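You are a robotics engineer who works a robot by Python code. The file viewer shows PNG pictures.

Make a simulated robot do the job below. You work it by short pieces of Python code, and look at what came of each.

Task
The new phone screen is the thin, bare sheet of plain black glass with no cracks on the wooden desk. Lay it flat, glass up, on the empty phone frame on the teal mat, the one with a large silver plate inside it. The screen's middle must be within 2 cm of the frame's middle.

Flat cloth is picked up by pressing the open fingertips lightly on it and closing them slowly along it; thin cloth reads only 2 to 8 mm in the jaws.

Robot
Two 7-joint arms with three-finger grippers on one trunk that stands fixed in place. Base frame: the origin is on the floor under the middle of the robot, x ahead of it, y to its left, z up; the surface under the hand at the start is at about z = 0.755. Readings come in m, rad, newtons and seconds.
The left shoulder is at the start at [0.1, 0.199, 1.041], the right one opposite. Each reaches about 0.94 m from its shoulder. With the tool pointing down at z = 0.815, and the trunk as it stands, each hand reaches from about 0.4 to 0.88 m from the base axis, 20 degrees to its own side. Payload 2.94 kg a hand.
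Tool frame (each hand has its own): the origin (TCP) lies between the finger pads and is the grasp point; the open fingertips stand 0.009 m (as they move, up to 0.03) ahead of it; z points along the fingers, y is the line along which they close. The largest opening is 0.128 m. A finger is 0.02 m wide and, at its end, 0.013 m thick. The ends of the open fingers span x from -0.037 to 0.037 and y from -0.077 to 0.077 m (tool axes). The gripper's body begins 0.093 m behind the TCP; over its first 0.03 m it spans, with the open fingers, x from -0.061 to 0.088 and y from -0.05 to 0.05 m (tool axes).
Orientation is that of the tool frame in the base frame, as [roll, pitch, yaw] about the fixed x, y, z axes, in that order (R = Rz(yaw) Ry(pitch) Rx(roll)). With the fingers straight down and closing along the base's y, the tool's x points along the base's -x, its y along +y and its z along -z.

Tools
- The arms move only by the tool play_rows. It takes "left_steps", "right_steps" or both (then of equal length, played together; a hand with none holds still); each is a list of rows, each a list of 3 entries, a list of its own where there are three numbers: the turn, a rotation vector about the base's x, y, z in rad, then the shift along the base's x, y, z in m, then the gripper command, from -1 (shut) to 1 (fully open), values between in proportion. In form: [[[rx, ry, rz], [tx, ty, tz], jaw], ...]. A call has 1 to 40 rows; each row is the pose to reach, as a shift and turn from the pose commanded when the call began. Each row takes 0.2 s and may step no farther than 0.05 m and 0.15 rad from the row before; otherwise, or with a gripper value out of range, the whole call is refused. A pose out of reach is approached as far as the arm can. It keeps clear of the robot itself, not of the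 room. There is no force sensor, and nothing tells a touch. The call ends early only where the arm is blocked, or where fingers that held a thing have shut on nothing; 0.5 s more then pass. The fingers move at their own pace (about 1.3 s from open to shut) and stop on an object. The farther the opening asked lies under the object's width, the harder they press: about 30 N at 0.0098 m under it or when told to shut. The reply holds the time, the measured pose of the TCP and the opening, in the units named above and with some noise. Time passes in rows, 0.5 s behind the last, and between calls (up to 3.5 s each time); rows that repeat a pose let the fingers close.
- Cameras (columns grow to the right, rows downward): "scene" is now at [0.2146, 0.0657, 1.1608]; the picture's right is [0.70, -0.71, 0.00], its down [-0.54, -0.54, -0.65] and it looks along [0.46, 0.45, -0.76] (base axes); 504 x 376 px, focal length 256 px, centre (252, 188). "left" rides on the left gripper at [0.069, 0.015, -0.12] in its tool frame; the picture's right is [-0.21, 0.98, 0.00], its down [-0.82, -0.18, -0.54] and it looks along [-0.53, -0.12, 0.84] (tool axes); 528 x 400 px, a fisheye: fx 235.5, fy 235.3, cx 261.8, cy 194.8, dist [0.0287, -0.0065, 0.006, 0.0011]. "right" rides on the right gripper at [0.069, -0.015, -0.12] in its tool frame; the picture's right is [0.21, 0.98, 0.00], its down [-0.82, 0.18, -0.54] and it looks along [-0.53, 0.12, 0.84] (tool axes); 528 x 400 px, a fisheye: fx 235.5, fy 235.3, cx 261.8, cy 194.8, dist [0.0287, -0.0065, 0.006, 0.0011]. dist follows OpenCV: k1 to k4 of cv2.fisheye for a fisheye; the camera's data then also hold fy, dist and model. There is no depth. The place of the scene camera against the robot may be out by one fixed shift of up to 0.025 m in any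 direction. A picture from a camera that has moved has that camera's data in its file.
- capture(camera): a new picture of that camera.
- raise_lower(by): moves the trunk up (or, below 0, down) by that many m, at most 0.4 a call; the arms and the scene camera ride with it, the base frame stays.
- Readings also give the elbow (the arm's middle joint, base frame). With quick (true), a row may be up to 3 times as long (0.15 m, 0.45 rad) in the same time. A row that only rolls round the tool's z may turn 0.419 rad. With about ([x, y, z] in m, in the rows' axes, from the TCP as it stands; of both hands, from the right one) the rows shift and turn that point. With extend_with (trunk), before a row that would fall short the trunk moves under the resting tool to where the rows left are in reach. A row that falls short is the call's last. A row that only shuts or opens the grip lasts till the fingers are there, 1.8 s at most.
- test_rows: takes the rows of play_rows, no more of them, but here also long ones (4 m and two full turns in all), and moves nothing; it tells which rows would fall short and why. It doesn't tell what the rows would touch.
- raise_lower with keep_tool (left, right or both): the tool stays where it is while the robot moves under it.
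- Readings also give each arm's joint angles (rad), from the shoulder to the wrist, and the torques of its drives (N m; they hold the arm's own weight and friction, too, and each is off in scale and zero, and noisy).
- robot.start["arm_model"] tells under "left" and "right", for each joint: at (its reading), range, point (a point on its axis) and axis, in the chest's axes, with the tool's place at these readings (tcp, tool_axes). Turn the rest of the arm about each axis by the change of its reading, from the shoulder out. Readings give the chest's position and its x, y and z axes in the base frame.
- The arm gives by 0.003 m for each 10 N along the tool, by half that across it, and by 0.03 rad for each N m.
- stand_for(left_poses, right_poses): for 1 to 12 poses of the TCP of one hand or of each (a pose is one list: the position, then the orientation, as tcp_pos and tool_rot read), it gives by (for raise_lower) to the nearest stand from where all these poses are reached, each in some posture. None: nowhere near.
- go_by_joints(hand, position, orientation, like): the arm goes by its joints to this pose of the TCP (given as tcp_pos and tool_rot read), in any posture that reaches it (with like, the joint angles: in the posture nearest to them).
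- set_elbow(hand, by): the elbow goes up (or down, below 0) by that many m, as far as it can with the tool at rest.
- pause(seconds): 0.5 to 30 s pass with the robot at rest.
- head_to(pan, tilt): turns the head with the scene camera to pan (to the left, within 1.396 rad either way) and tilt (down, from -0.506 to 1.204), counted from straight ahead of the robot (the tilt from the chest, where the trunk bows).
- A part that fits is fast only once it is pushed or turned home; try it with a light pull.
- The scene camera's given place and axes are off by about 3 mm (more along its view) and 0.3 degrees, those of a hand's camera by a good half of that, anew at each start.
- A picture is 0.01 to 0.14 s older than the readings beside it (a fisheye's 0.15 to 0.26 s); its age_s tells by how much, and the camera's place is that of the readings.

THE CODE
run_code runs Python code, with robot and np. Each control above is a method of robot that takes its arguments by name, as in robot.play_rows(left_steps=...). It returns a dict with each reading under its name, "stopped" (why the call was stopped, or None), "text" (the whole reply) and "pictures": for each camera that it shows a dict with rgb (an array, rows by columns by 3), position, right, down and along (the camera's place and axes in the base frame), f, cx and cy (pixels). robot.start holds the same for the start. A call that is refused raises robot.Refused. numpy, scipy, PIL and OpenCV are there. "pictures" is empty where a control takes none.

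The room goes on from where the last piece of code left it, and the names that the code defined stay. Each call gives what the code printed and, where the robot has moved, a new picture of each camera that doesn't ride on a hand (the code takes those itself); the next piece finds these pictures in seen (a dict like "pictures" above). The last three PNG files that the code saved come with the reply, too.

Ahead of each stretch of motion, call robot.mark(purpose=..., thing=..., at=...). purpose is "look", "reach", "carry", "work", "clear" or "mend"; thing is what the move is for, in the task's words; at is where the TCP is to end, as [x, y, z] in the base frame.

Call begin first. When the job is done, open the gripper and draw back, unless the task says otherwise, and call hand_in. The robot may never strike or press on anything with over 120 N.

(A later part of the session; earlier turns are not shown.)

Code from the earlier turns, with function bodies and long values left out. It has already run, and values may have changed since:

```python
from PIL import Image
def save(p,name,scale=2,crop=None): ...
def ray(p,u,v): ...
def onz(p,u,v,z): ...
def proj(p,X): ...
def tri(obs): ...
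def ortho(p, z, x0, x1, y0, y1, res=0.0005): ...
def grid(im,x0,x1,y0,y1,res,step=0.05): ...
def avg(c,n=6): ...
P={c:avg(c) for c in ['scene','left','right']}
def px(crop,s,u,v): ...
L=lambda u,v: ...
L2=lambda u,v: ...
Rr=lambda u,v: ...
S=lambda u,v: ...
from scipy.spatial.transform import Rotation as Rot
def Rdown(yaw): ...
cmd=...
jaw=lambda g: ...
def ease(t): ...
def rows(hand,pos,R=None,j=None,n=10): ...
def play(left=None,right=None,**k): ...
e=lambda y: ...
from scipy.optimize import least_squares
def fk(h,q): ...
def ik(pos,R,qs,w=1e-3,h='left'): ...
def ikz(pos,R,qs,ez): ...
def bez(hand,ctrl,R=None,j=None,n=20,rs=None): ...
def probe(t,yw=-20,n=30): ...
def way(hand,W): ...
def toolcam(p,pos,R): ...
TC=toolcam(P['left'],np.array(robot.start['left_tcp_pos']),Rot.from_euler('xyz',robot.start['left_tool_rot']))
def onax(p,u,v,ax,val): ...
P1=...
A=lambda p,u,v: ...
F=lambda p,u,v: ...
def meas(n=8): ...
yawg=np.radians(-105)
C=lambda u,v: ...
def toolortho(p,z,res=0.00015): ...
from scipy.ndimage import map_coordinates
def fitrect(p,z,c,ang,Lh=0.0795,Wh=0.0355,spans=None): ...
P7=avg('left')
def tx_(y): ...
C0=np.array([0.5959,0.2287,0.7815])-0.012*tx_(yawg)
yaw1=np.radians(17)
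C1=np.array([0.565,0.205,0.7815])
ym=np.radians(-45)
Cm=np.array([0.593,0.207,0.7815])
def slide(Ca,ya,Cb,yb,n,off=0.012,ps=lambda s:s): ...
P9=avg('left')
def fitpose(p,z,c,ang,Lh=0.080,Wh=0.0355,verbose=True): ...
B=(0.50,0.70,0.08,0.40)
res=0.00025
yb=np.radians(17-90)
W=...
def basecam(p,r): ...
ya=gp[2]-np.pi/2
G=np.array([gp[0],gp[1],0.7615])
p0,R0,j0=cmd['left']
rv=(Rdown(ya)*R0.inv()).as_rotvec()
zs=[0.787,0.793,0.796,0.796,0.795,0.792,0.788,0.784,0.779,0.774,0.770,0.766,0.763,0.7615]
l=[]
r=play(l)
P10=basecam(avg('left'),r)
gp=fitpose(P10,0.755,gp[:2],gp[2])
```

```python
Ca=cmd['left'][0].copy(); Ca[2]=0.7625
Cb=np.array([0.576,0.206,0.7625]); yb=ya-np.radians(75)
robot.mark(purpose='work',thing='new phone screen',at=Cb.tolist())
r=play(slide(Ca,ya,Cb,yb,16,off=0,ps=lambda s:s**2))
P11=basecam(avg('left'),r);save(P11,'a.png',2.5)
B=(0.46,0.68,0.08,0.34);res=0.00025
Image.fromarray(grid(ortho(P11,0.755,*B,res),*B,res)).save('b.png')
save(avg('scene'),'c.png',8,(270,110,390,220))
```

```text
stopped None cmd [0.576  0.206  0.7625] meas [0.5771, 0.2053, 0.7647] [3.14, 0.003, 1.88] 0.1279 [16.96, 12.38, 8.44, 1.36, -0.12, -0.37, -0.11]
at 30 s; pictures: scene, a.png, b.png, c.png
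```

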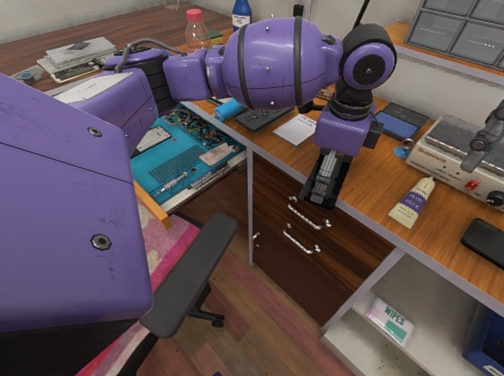

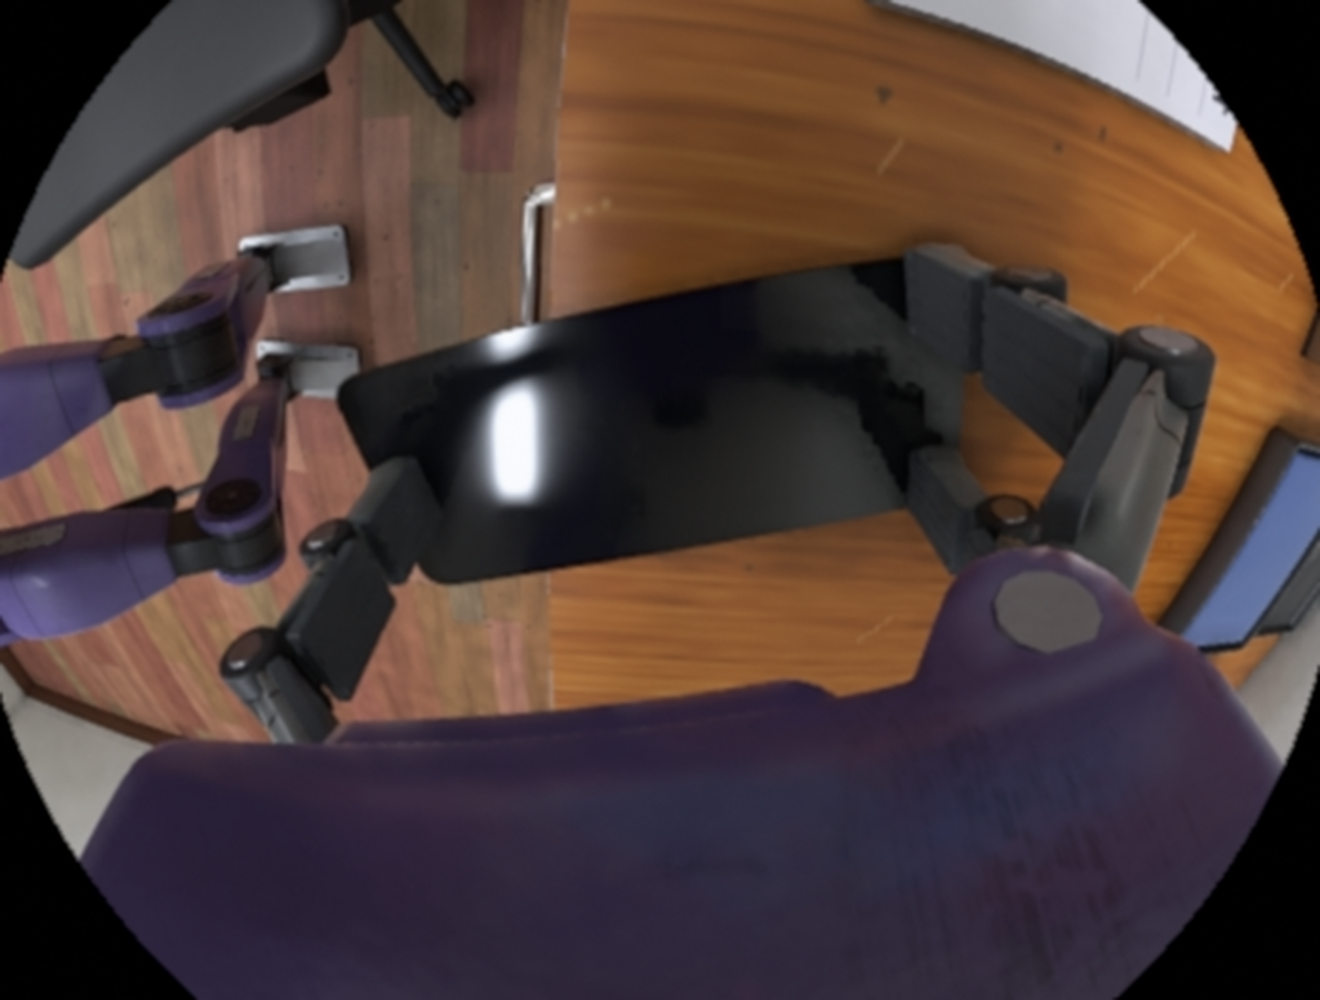

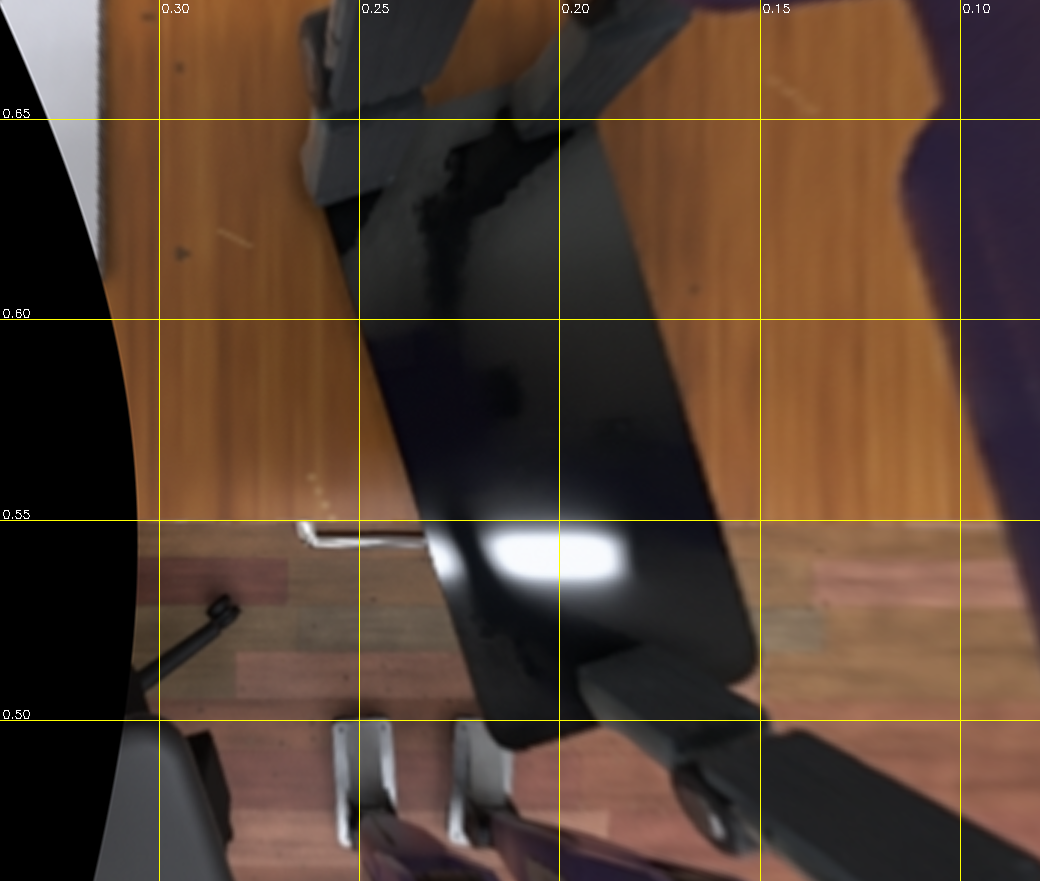

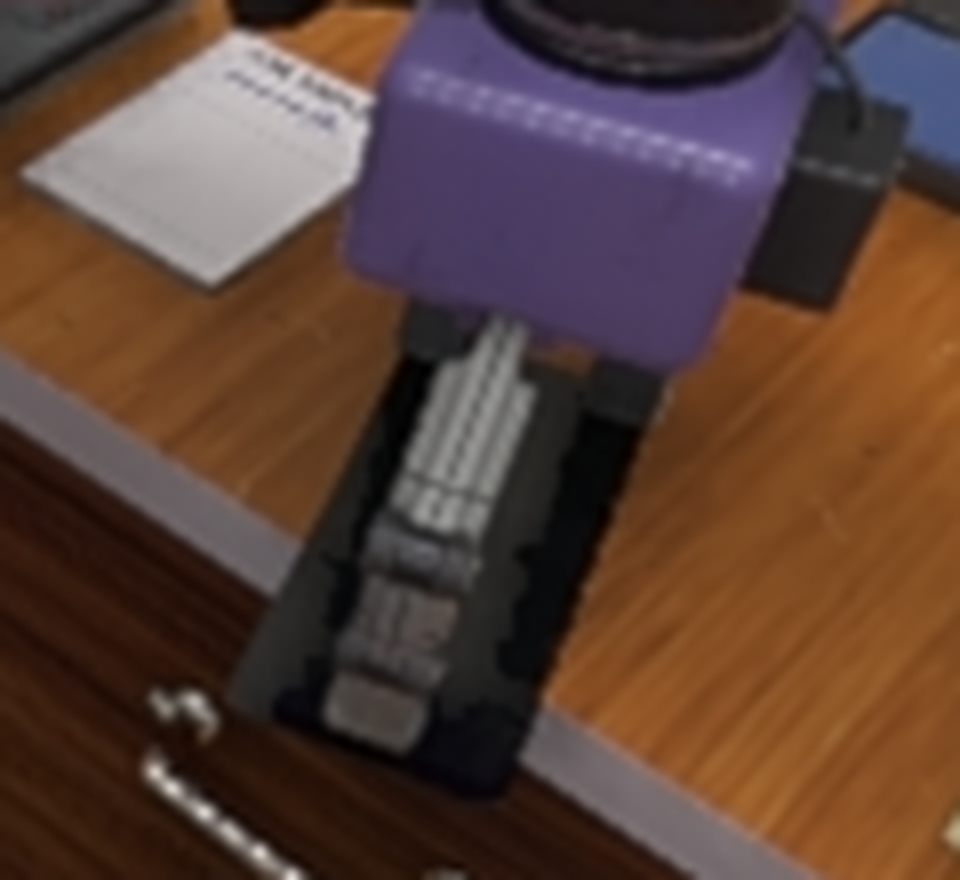

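```python
Cc=np.array([0.5620,0.206,0.763])
robot.mark(purpose='work',thing='new phone screen',at=Cc.tolist())
r=play(rows('left',Cc,n=5))
P12=basecam(avg('left'),r)
gp=fitpose(P12,0.755,r['left_tcp_pos'][:2],np.radians(17.5))
Image.fromarray(grid(ortho(P12,0.755,*B,res),*B,res)).save('b.png')
```

```text
stopped None cmd [0.562 0.206 0.763] meas [0.5651, 0.2058, 0.7661] [3.132, -0.002, 1.874] 0.1283 [15.95, 12.54, 8.95, 1.7, 0.61, -0.36, -0.01]
glass [0.5708 0.2063] 17.64 [(2, 0.0027), (11, -0.0), (23, 0.0012), (22, 0.0005)]
at 31 s; pictures: scene, b.png
```

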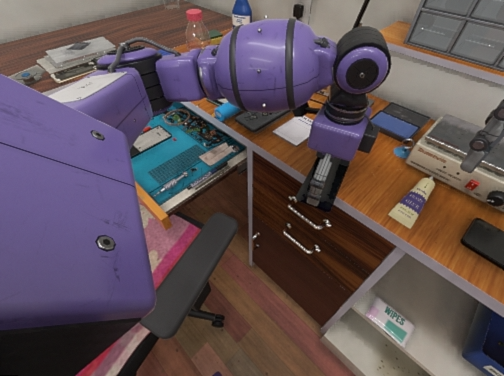

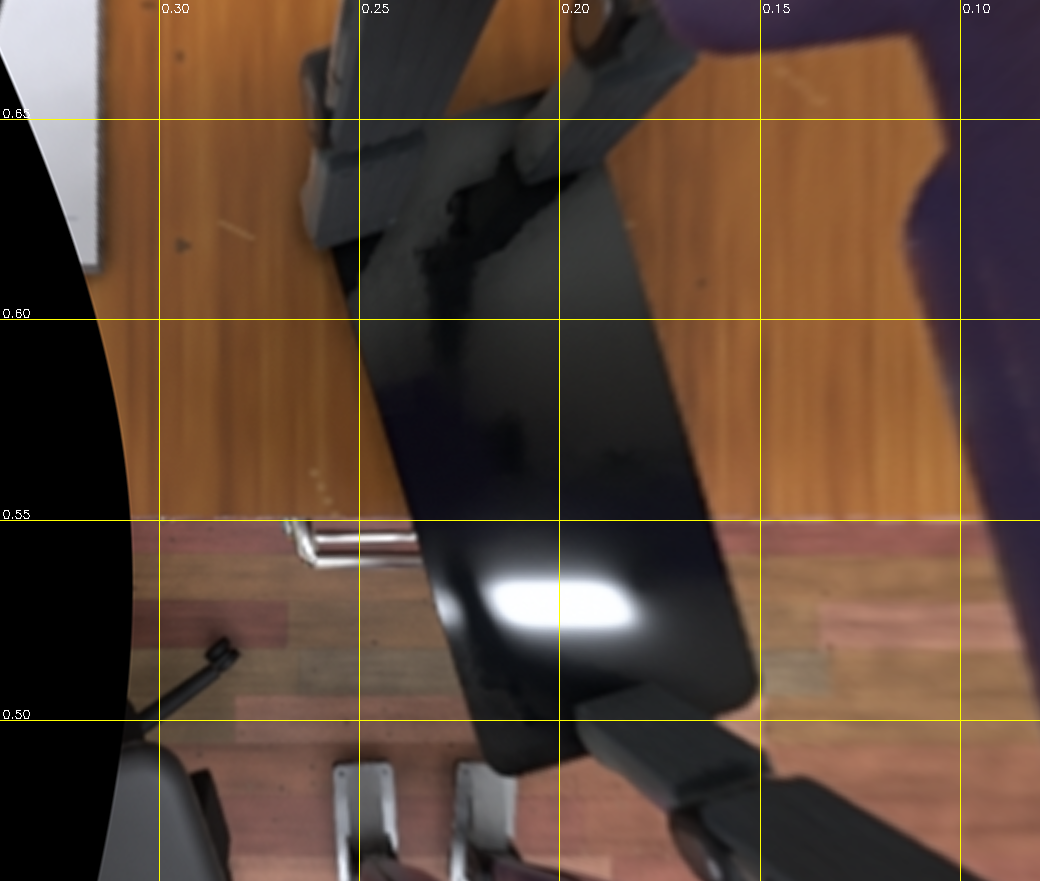

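```python
def deskedge(p):
    g=p['rgb'].astype(float); out=[]
    xs=np.linspace(0.56,0.54,201)
    for y in list(np.linspace(0.10,0.14,6))+list(np.linspace(0.275,0.30,6)):
        uv=proj(p,np.stack([xs,np.full_like(xs,y),np.full_like(xs,0.7545)],1))
        c=[map_coordinates(g[...,k],[uv[:,1],uv[:,0]],order=1) for k in range(3)]
        v=c[2]/(c[0]+1); out.append(xs[np.argmax(v>v[:40].mean()+0.15)])
    return np.round(out,4)
Cc=np.array([0.5565,0.206,0.7642])
robot.mark(purpose='work',thing='new phone screen',at=Cc.tolist())
l=rows('left',Cc,n=5)
for rw in l: rw[1][2]=l[-1][1][2]
r=play(l)
P13=basecam(avg('left'),r)
gp=fitpose(P13,0.755,(0.566,0.206),np.radians(17.5));print(deskedge(P13))
Image.fromarray(grid(ortho(P13,0.755,*B,res),*B,res)).save('b.png')
```

```text
stopped None cmd [0.5565 0.206  0.7642] meas [0.5572, 0.2072, 0.7654] [3.137, 0.0, 1.877] 0.1283 [17.11, 12.29, 9.8, 1.55, 0.32, -0.11, -0.03]
glass [0.5655 0.2077] 16.74 [(2, 0.0021), (11, 0.0), (23, 0.0003), (20, 0.0012)]
[0.56   0.5496 0.5495 0.5494 0.5495 0.5493 0.5488 0.5492 0.5492 0.549
 0.5487 0.549 ]
at 32 s; pictures: scene, b.png
```

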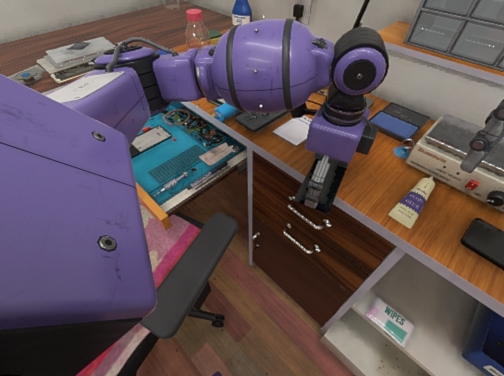

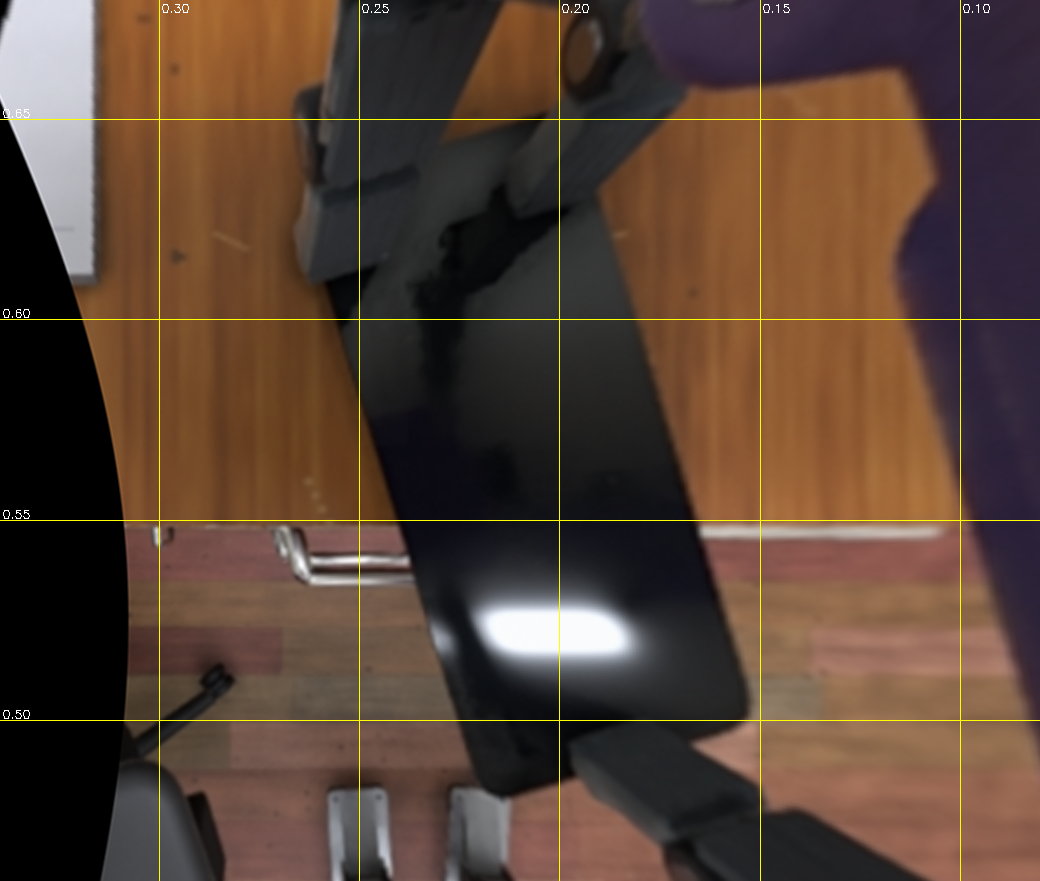

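```python
yaw1=gp[2]
Cg=np.array([gp[0]-0.002,gp[1],0.795]); G=Cg+0.047*tx_(yaw1)
p0,R0,j0=cmd['left']; rv=(Rdown(yaw1)*R0.inv()).as_rotvec()
l=[[[0,0,0],[-0.0015,0,0],1.0],[[0,0,0],[-0.003,0,0],1.0],[[0,0,0],[-0.003,0,0.002],1.0],[[0,0,0],[-0.003,0,0.007],1.0],[[0,0,0],[-0.003,0,0.016],1.0]]
p1=p0+[-0.003,0,0]
zs=[0.79,0.796,0.799,0.80,0.80,0.80,0.80,0.80,0.80,0.80,0.80,0.799,0.798,0.797,0.796,0.795,0.795]
for i,z in enumerate(zs):
    s=ease((i+1)/len(zs)); p=p1+(G-p1)*s; p[2]=z
    l.append([(rv*s).tolist(),(p-p0).tolist(),1.0 if i<4 else jaw(0.081)])
print(robot.test_rows(left_steps=l)['text'])
robot.mark(purpose='reach',thing='new phone screen',at=G.tolist())
r=play(l)
P14=basecam(avg('left'),r)
gp=fitpose(P14,0.755,Cg[:2],yaw1);print(deskedge(P14))
Image.fromarray(grid(ortho(P14,0.755,*B,res),*B,res)).save('b.png');save(P14,'a.png',2.5)
```

```text
every row is in reach
stopped None cmd [0.5185 0.1941 0.795 ] meas [0.5192, 0.1942, 0.7945] [-3.14, 0.0, -2.85] 0.0808 [17.09, 12.39, 10.64, 0.34, 0.11, -0.12, -0.13]
glass [0.5627 0.2071] 17.31 [(25, 0.0002), (19, 0.0005), (17, 0.0001), (9, 0.0003)]
[0.5485 0.5484 0.56   0.56   0.56   0.56   0.56   0.56   0.56   0.5455
 0.5503 0.5521]
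at 37 s; pictures: scene, b.png, a.png
```

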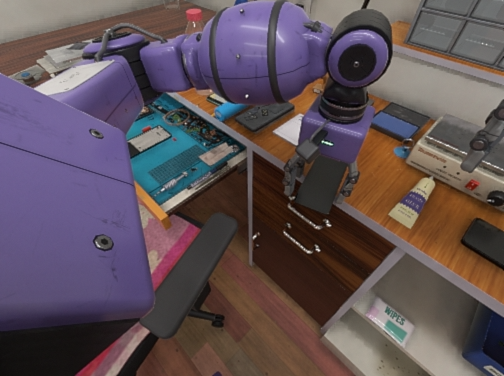

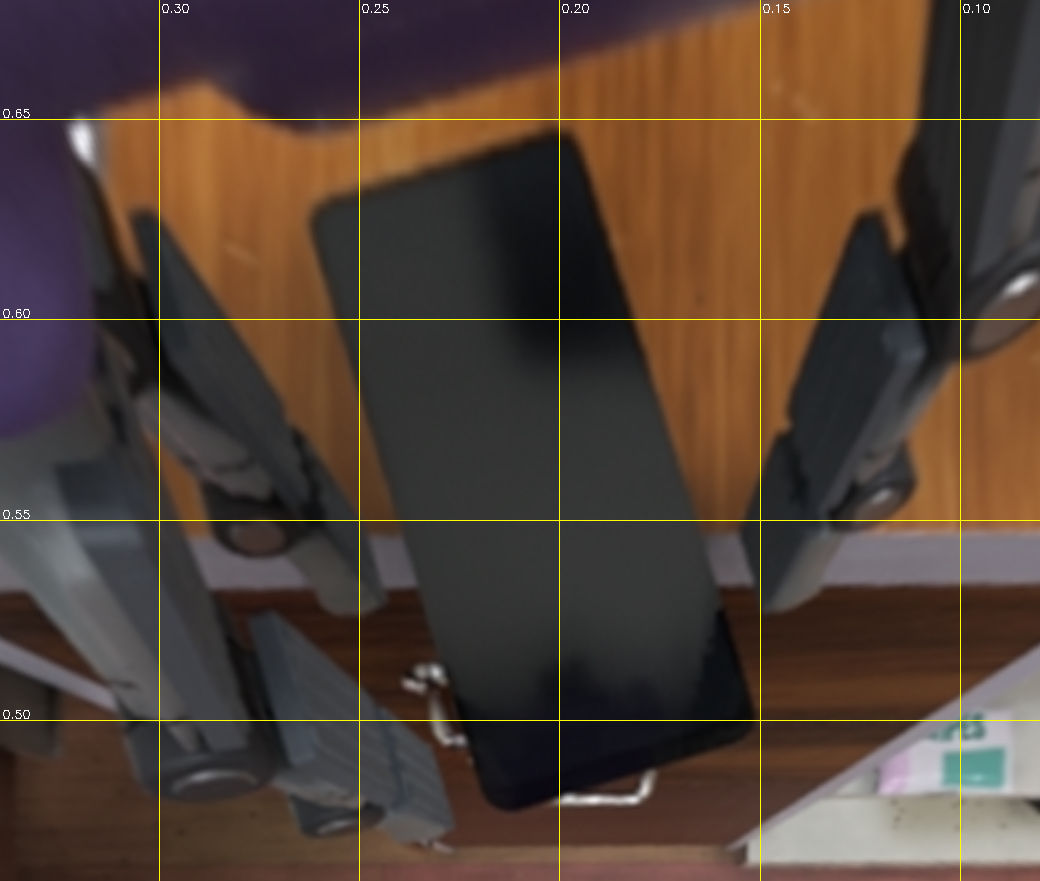

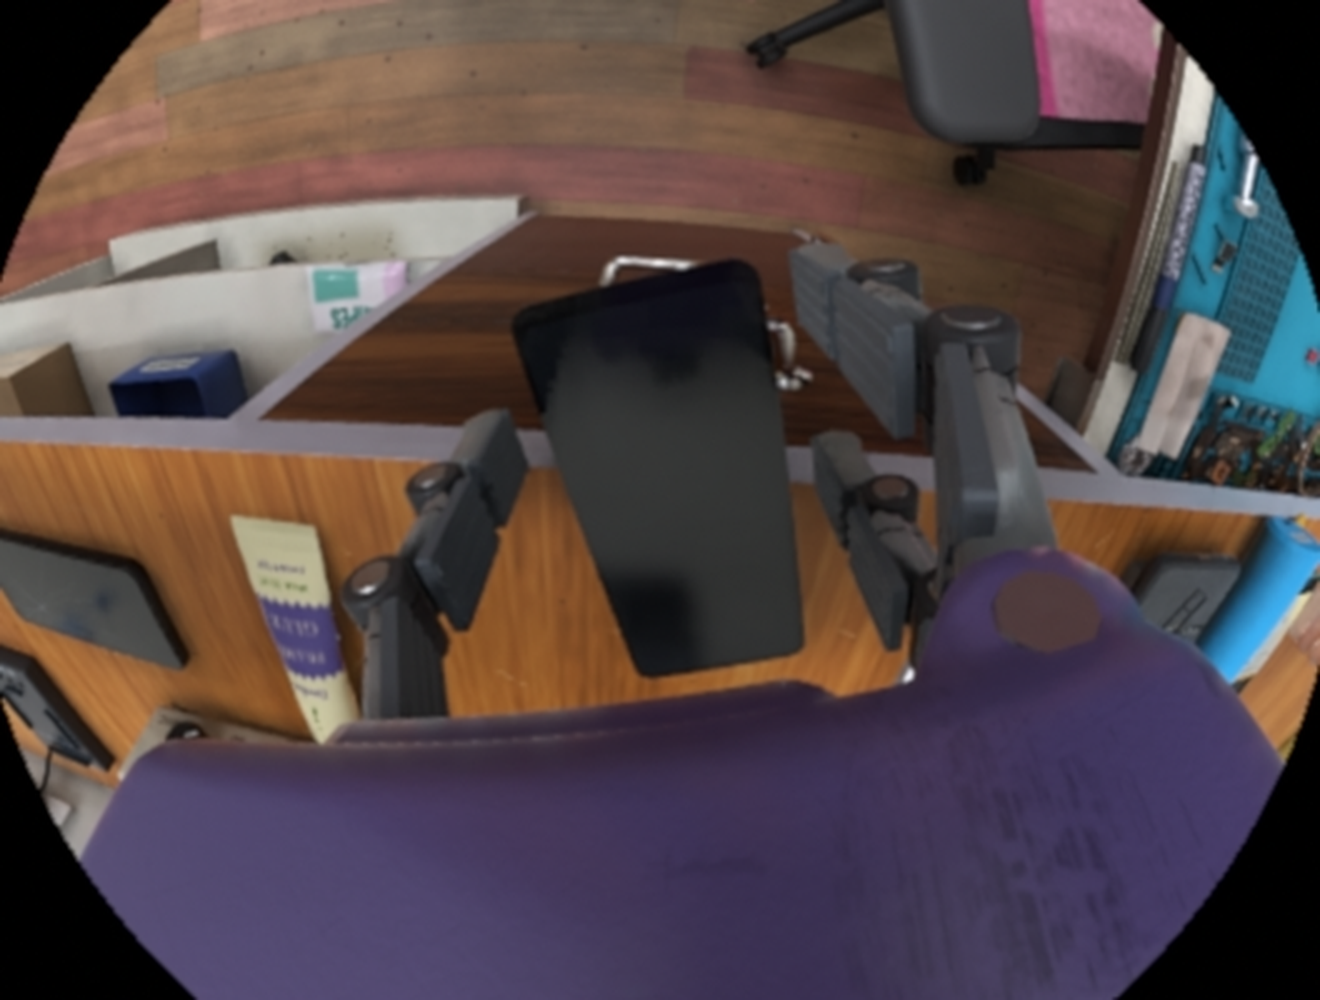

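```python
yaw1=gp[2]
G=np.array([gp[0],gp[1],0.778])+0.047*tx_(yaw1)
robot.mark(purpose='reach',thing='new phone screen',at=G.tolist())
r=play(rows('left',G,Rdown(yaw1),None,6))
P15=basecam(avg('left'),r)
g2=fitpose(P15,0.755,gp[:2],yaw1)
def toolortho(p,z,res=0.00017):
    q=dict(TC);q['rgb']=p['rgb']; B=(-0.14,0.05,-0.06,0.06)
    im=ortho(q,z,*B,res); im=(255*(im/255.)**0.6).astype(np.uint8)
    return grid(im,*B,res,0.02)
Image.fromarray(toolortho(P15,0.023)).save('a.png')
save(avg('scene'),'c.png',8,(270,130,390,240))
```

```text
stopped None cmd [0.5178 0.1931 0.778 ] meas [0.5169, 0.194, 0.7788] [3.141, 0.002, -2.843] 0.0808 [16.68, 12.92, 9.95, 1.17, 0.1, -0.14, -0.07]
glass [0.5617 0.2065] 17.09 [(22, 0.0001), (18, 0.0002), (8, 0.0005)]
at 38 s; pictures: scene, a.png, c.png
```

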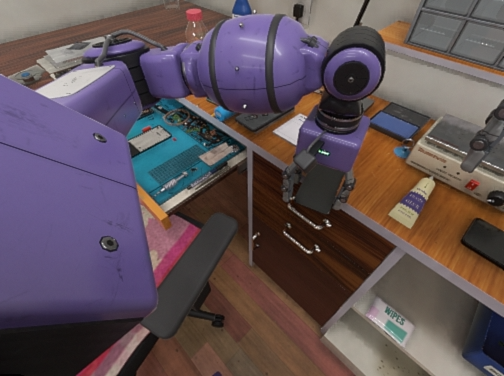

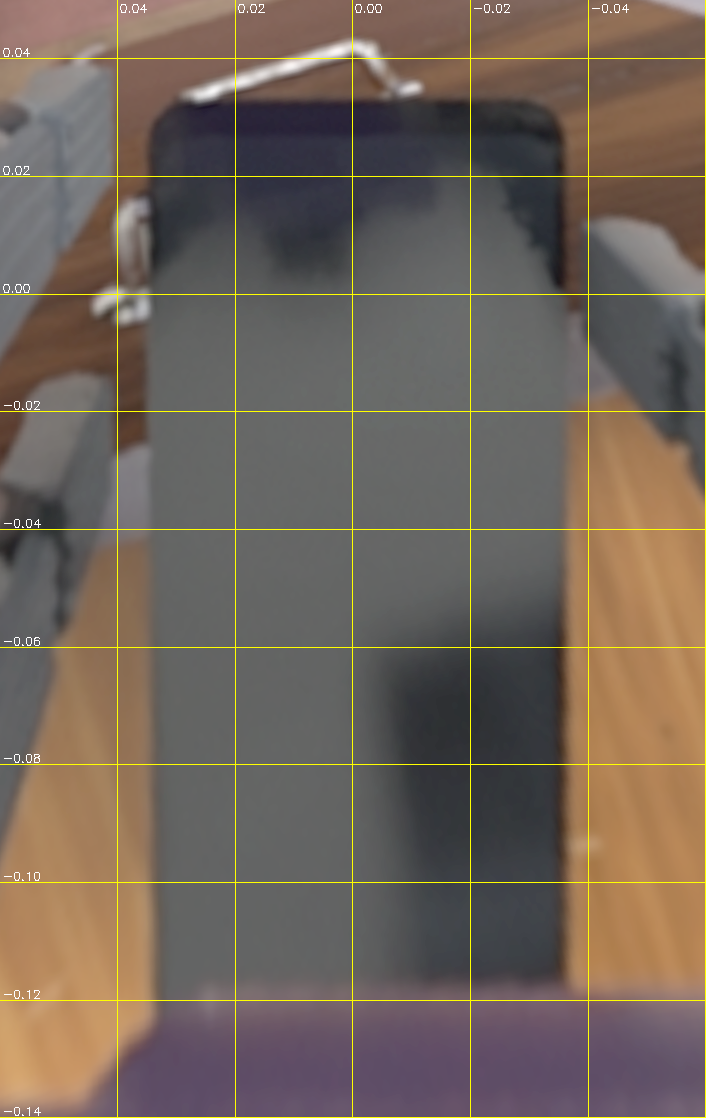

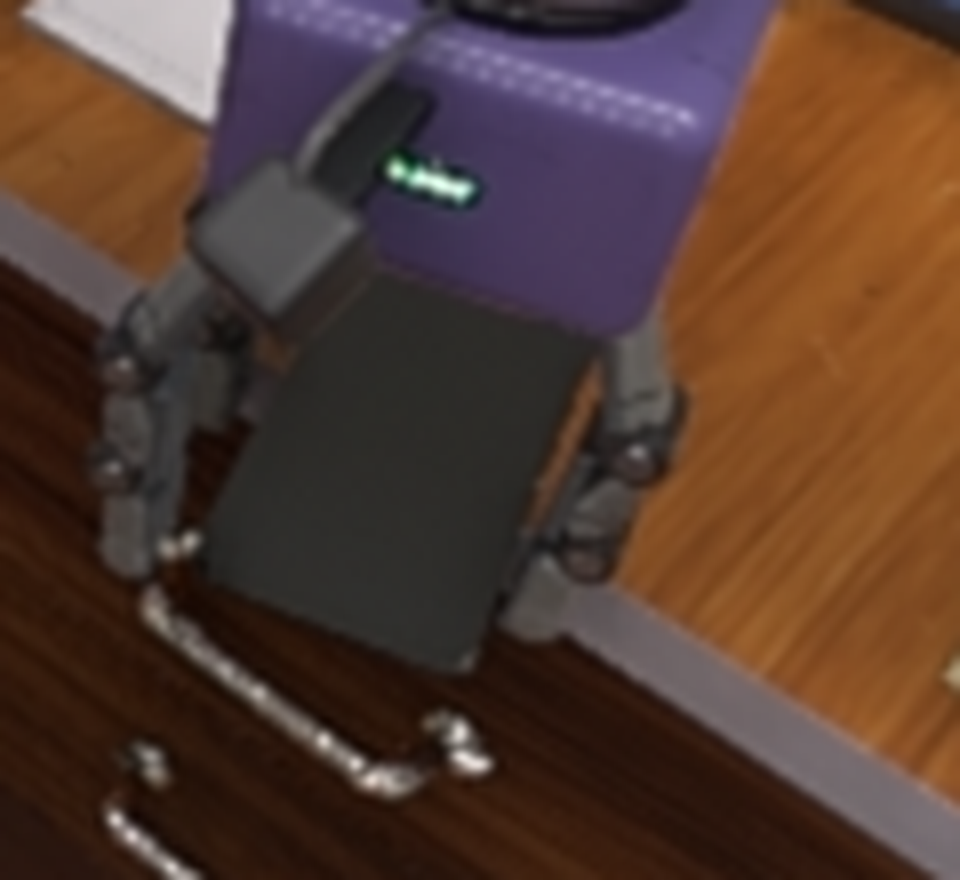

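```python
G=cmd['left'][0]+[0.0008,-0.0012,-0.0007]
robot.mark(purpose='reach',thing='new phone screen',at=G.tolist())
l=rows('left',G,n=5)
for rw,g in zip(l,[0.077,0.073,0.069,0.065,0.065]): rw[2]=jaw(g)
r=play(l)
P16=basecam(avg('left'),r)
ims=[toolortho(P16,0.023)]
if r['left_finger_gap']>0.0665:
    G=cmd['left'][0]+[0,0,0.006]
    robot.mark(purpose='carry',thing='new phone screen',at=G.tolist())
    r=play(rows('left',G,n=4))
    P17=basecam(avg('left'),r); ims.append(toolortho(P17,0.023))
Image.fromarray(np.hstack(ims)).save('a.png')
save(avg('scene'),'c.png',8,(270,130,390,240))
```

```text
stopped None cmd [0.5186 0.1919 0.7773] meas [0.518, 0.1901, 0.7784] [3.141, 0.002, -2.843] 0.072 [17.2, 11.45, 10.15, 1.14, 0.14, -0.07, -0.15]
stopped None cmd [0.5186 0.1919 0.7833] meas [0.5183, 0.1916, 0.784] [3.141, 0.002, -2.843] 0.072 [18.22, 12.37, 10.6, 0.68, 0.15, -0.13, -0.1]
at 41 s; pictures: scene, a.png, c.png
```

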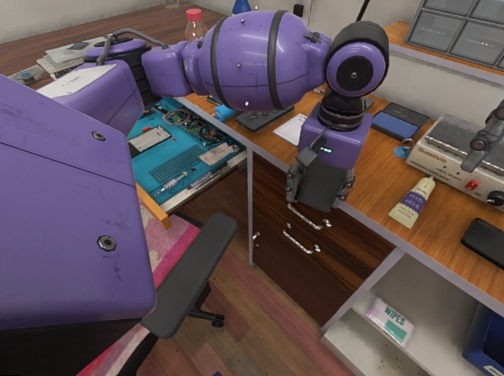

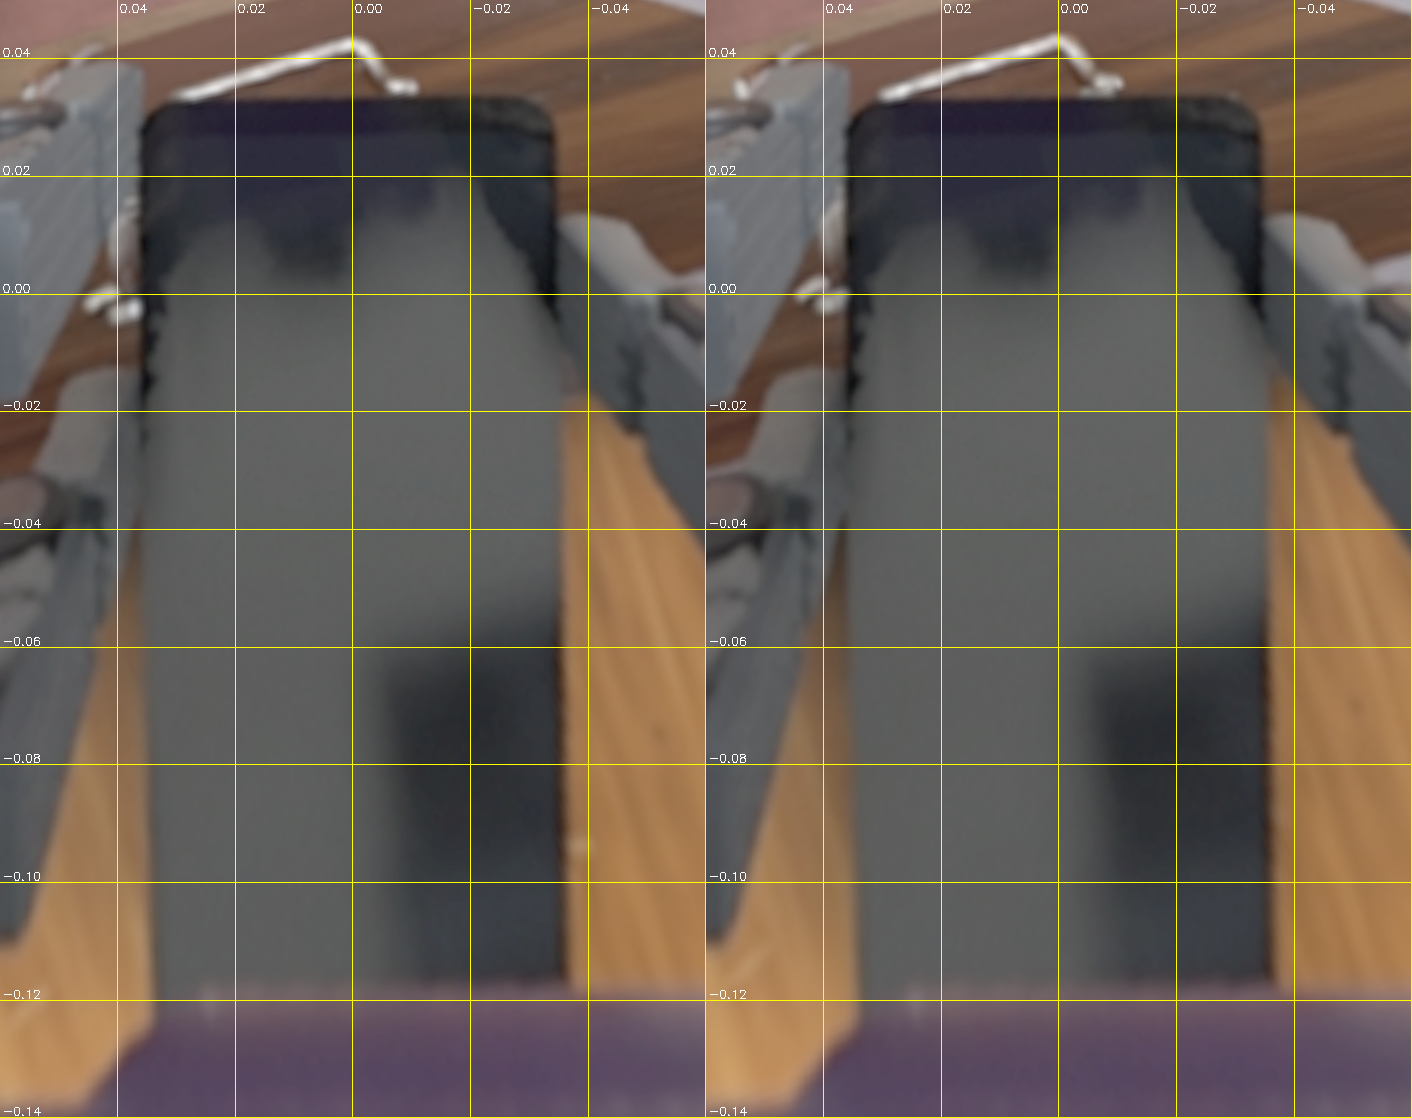

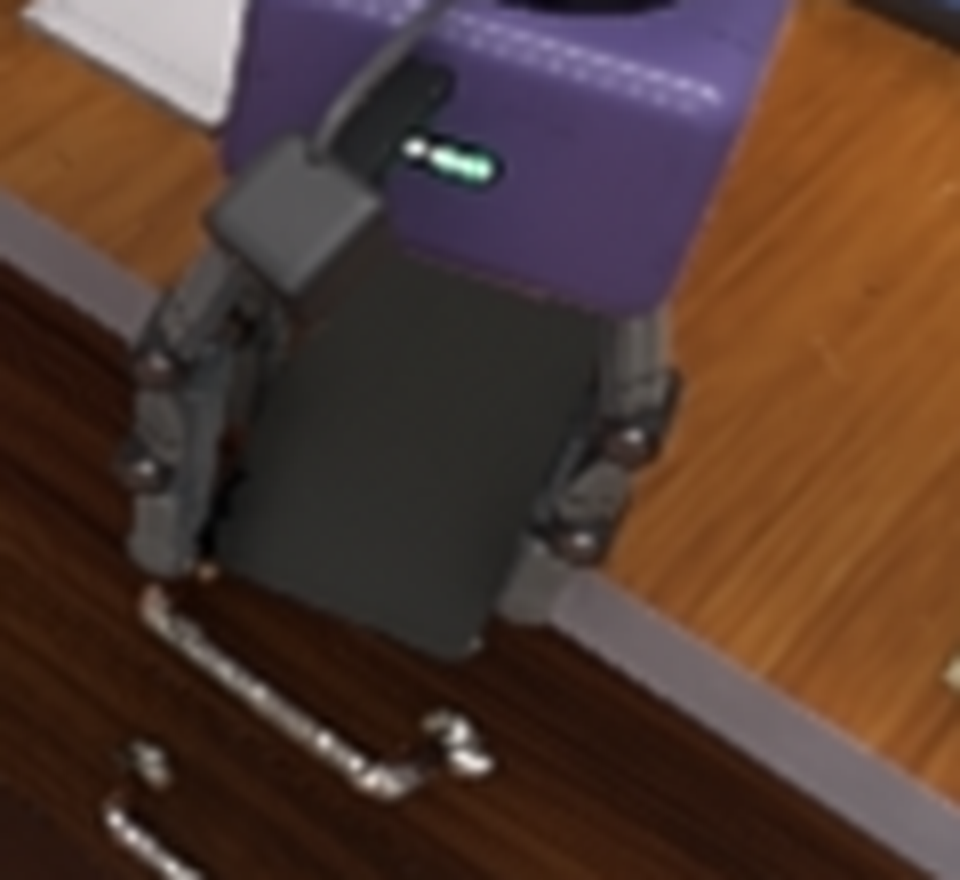

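```python
Sc=dict(P['scene']);Sc['position']=P['scene']['position']-np.array([0.014,0.011,0])
print('armrest',onz(Sc,224,216,0.615),onz(Sc,157,332,0.615))
print('seat',onz(Sc,199,229,0.45),onz(Sc,120,365,0.45),onz(Sc,150,220,0.45))
for z in (0.5,0.6,0.7): print('black thing',z,onz(*F(P1,90,555),z),onz(*F(P1,0,480),z),onz(*F(P1,20,630),z))
l=bez('left',[[0.505,0.19,0.84],[0.35,0.28,0.83],[0.346,0.714,0.82],[0.346,0.714,0.725]],Rdown(0),None,26)
print(robot.test_rows(left_steps=l)['text'])
q=np.array(r['left_joint angles'])
for rw in l:
    q,e_=ik(cmd['left'][0]+rw[1],Rot.from_rotvec(rw[0])*cmd['left'][1],q); print((cmd['left'][0]+rw[1]).round(3),q.round(2),fk('left',q)[2][3].round(3))
gam=lambda p:(255*(p['rgb']/255.)**0.5).astype(np.uint8)
save(gam(P['scene']),'a.png',2.5);save(gam(P1),'b.png',2.5);save(gam(P9),'c.png',2.5)
```

```text
armrest [0.41161971 0.36447462 0.615     ] [0.14853909 0.2561303  0.615     ]
seat [0.38608126 0.47736718 0.45      ] [0.03663825 0.31859743 0.45      ] [0.29370319 0.61912601 0.45      ]
black thing 0.5 [-0.23084834  0.29807946  0.5       ] [-0.30658518  0.47259313  0.5       ] [-0.70813328  0.30426754  0.5       ]
black thing 0.6 [-0.02856579  0.29668853  0.6       ] [-0.08638523  0.42991673  0.6       ] [-0.39293733  0.30141267  0.6       ]
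black thing 0.7 [0.17371676 0.2952976  0.7       ] [0.13381472 0.38724033 0.7       ] [-0.07774138  0.2985578   0.7       ]
every row is in reach
[0.518 0.192 0.784] [ 1.38  1.27 -0.63  2.14  1.42 -1.76  1.42] [0.345 0.476 0.964]
[0.517 0.192 0.787] [ 1.38  1.27 -0.63  2.14  1.43 -1.76  1.42] [0.346 0.476 0.965]
[0.515 0.192 0.791] [ 1.39  1.27 -0.62  2.15  1.44 -1.77  1.42] [0.345 0.477 0.968]
[0.512 0.194 0.796] [ 1.39  1.29 -0.61  2.16  1.45 -1.77  1.41] [0.343 0.479 0.971]
[0.506 0.197 0.802] [ 1.38  1.31 -0.6   2.18  1.47 -1.77  1.41] [0.339 0.483 0.976]
[0.498 0.203 0.807] [ 1.37  1.34 -0.58  2.2   1.5  -1.77  1.4 ] [0.332 0.49  0.983]
[0.488 0.213 0.812] [ 1.34  1.38 -0.55  2.24  1.52 -1.75  1.38] [0.32  0.5   0.992]
[0.475 0.227 0.817] [ 1.29  1.45 -0.51  2.27  1.56 -1.71  1.35] [0.302 0.513 1.007]
[0.461 0.247 0.82 ] [ 1.21  1.56 -0.46  2.31  1.6  -1.65  1.3 ] [0.275 0.528 1.032]
[0.445 0.273 0.822] [ 1.1   1.73 -0.41  2.33  1.66 -1.51  1.21] [0.239 0.54  1.08 ]
[0.429 0.306 0.823] [ 1.07  1.98 -0.52  2.35  1.75 -1.27  1.06] [0.198 0.533 1.157]
[0.413 0.344 0.823] [ 1.1   2.17 -0.69  2.35  1.83 -1.08  0.87] [0.164 0.516 1.211]
[0.398 0.388 0.821] [ 1.13  2.3  -0.86  2.32  1.89 -0.97  0.67] [0.137 0.501 1.24 ]
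[0.385 0.434 0.817] [ 1.17  2.37 -1.02  2.26  1.94 -0.9   0.45] [0.118 0.492 1.254]
[0.374 0.483 0.812] [ 1.19  2.4  -1.15  2.18  1.99 -0.87  0.25] [0.107 0.49  1.257]
[0.365 0.53  0.805] [ 1.22  2.39 -1.26  2.07  2.05 -0.86  0.06] [0.102 0.493 1.252]
[0.358 0.575 0.797] [ 1.25  2.37 -1.35  1.95  2.1  -0.86 -0.1 ] [0.103 0.499 1.243]
[0.353 0.614 0.788] [ 1.27  2.33 -1.43  1.83  2.15 -0.87 -0.25] [0.107 0.507 1.231]
[0.35  0.648 0.778] [ 1.3   2.29 -1.49  1.71  2.2  -0.87 -0.37] [0.114 0.515 1.218]
[0.348 0.674 0.768] [ 1.31  2.24 -1.54  1.62  2.24 -0.88 -0.46] [0.122 0.521 1.205]
[0.347 0.692 0.757] [ 1.32  2.2  -1.58  1.54  2.27 -0.88 -0.54] [0.13  0.527 1.194]
[0.346 0.704 0.747] [ 1.33  2.17 -1.61  1.49  2.3  -0.87 -0.59] [0.137 0.531 1.185]
[0.346 0.711 0.738] [ 1.33  2.15 -1.63  1.45  2.32 -0.86 -0.62] [0.142 0.533 1.179]
[0.346 0.713 0.731] [ 1.33  2.13 -1.65  1.44  2.33 -0.85 -0.64] [0.146 0.535 1.174]
[0.346 0.714 0.727] [ 1.33  2.12 -1.65  1.43  2.33 -0.84 -0.65] [0.148 0.536 1.172]
[0.346 0.714 0.725] [ 1.33  2.12 -1.66  1.43  2.34 -0.84 -0.65] [0.149 0.536 1.171]
at 41 s; pictures: scene, a.png, b.png, c.png
```

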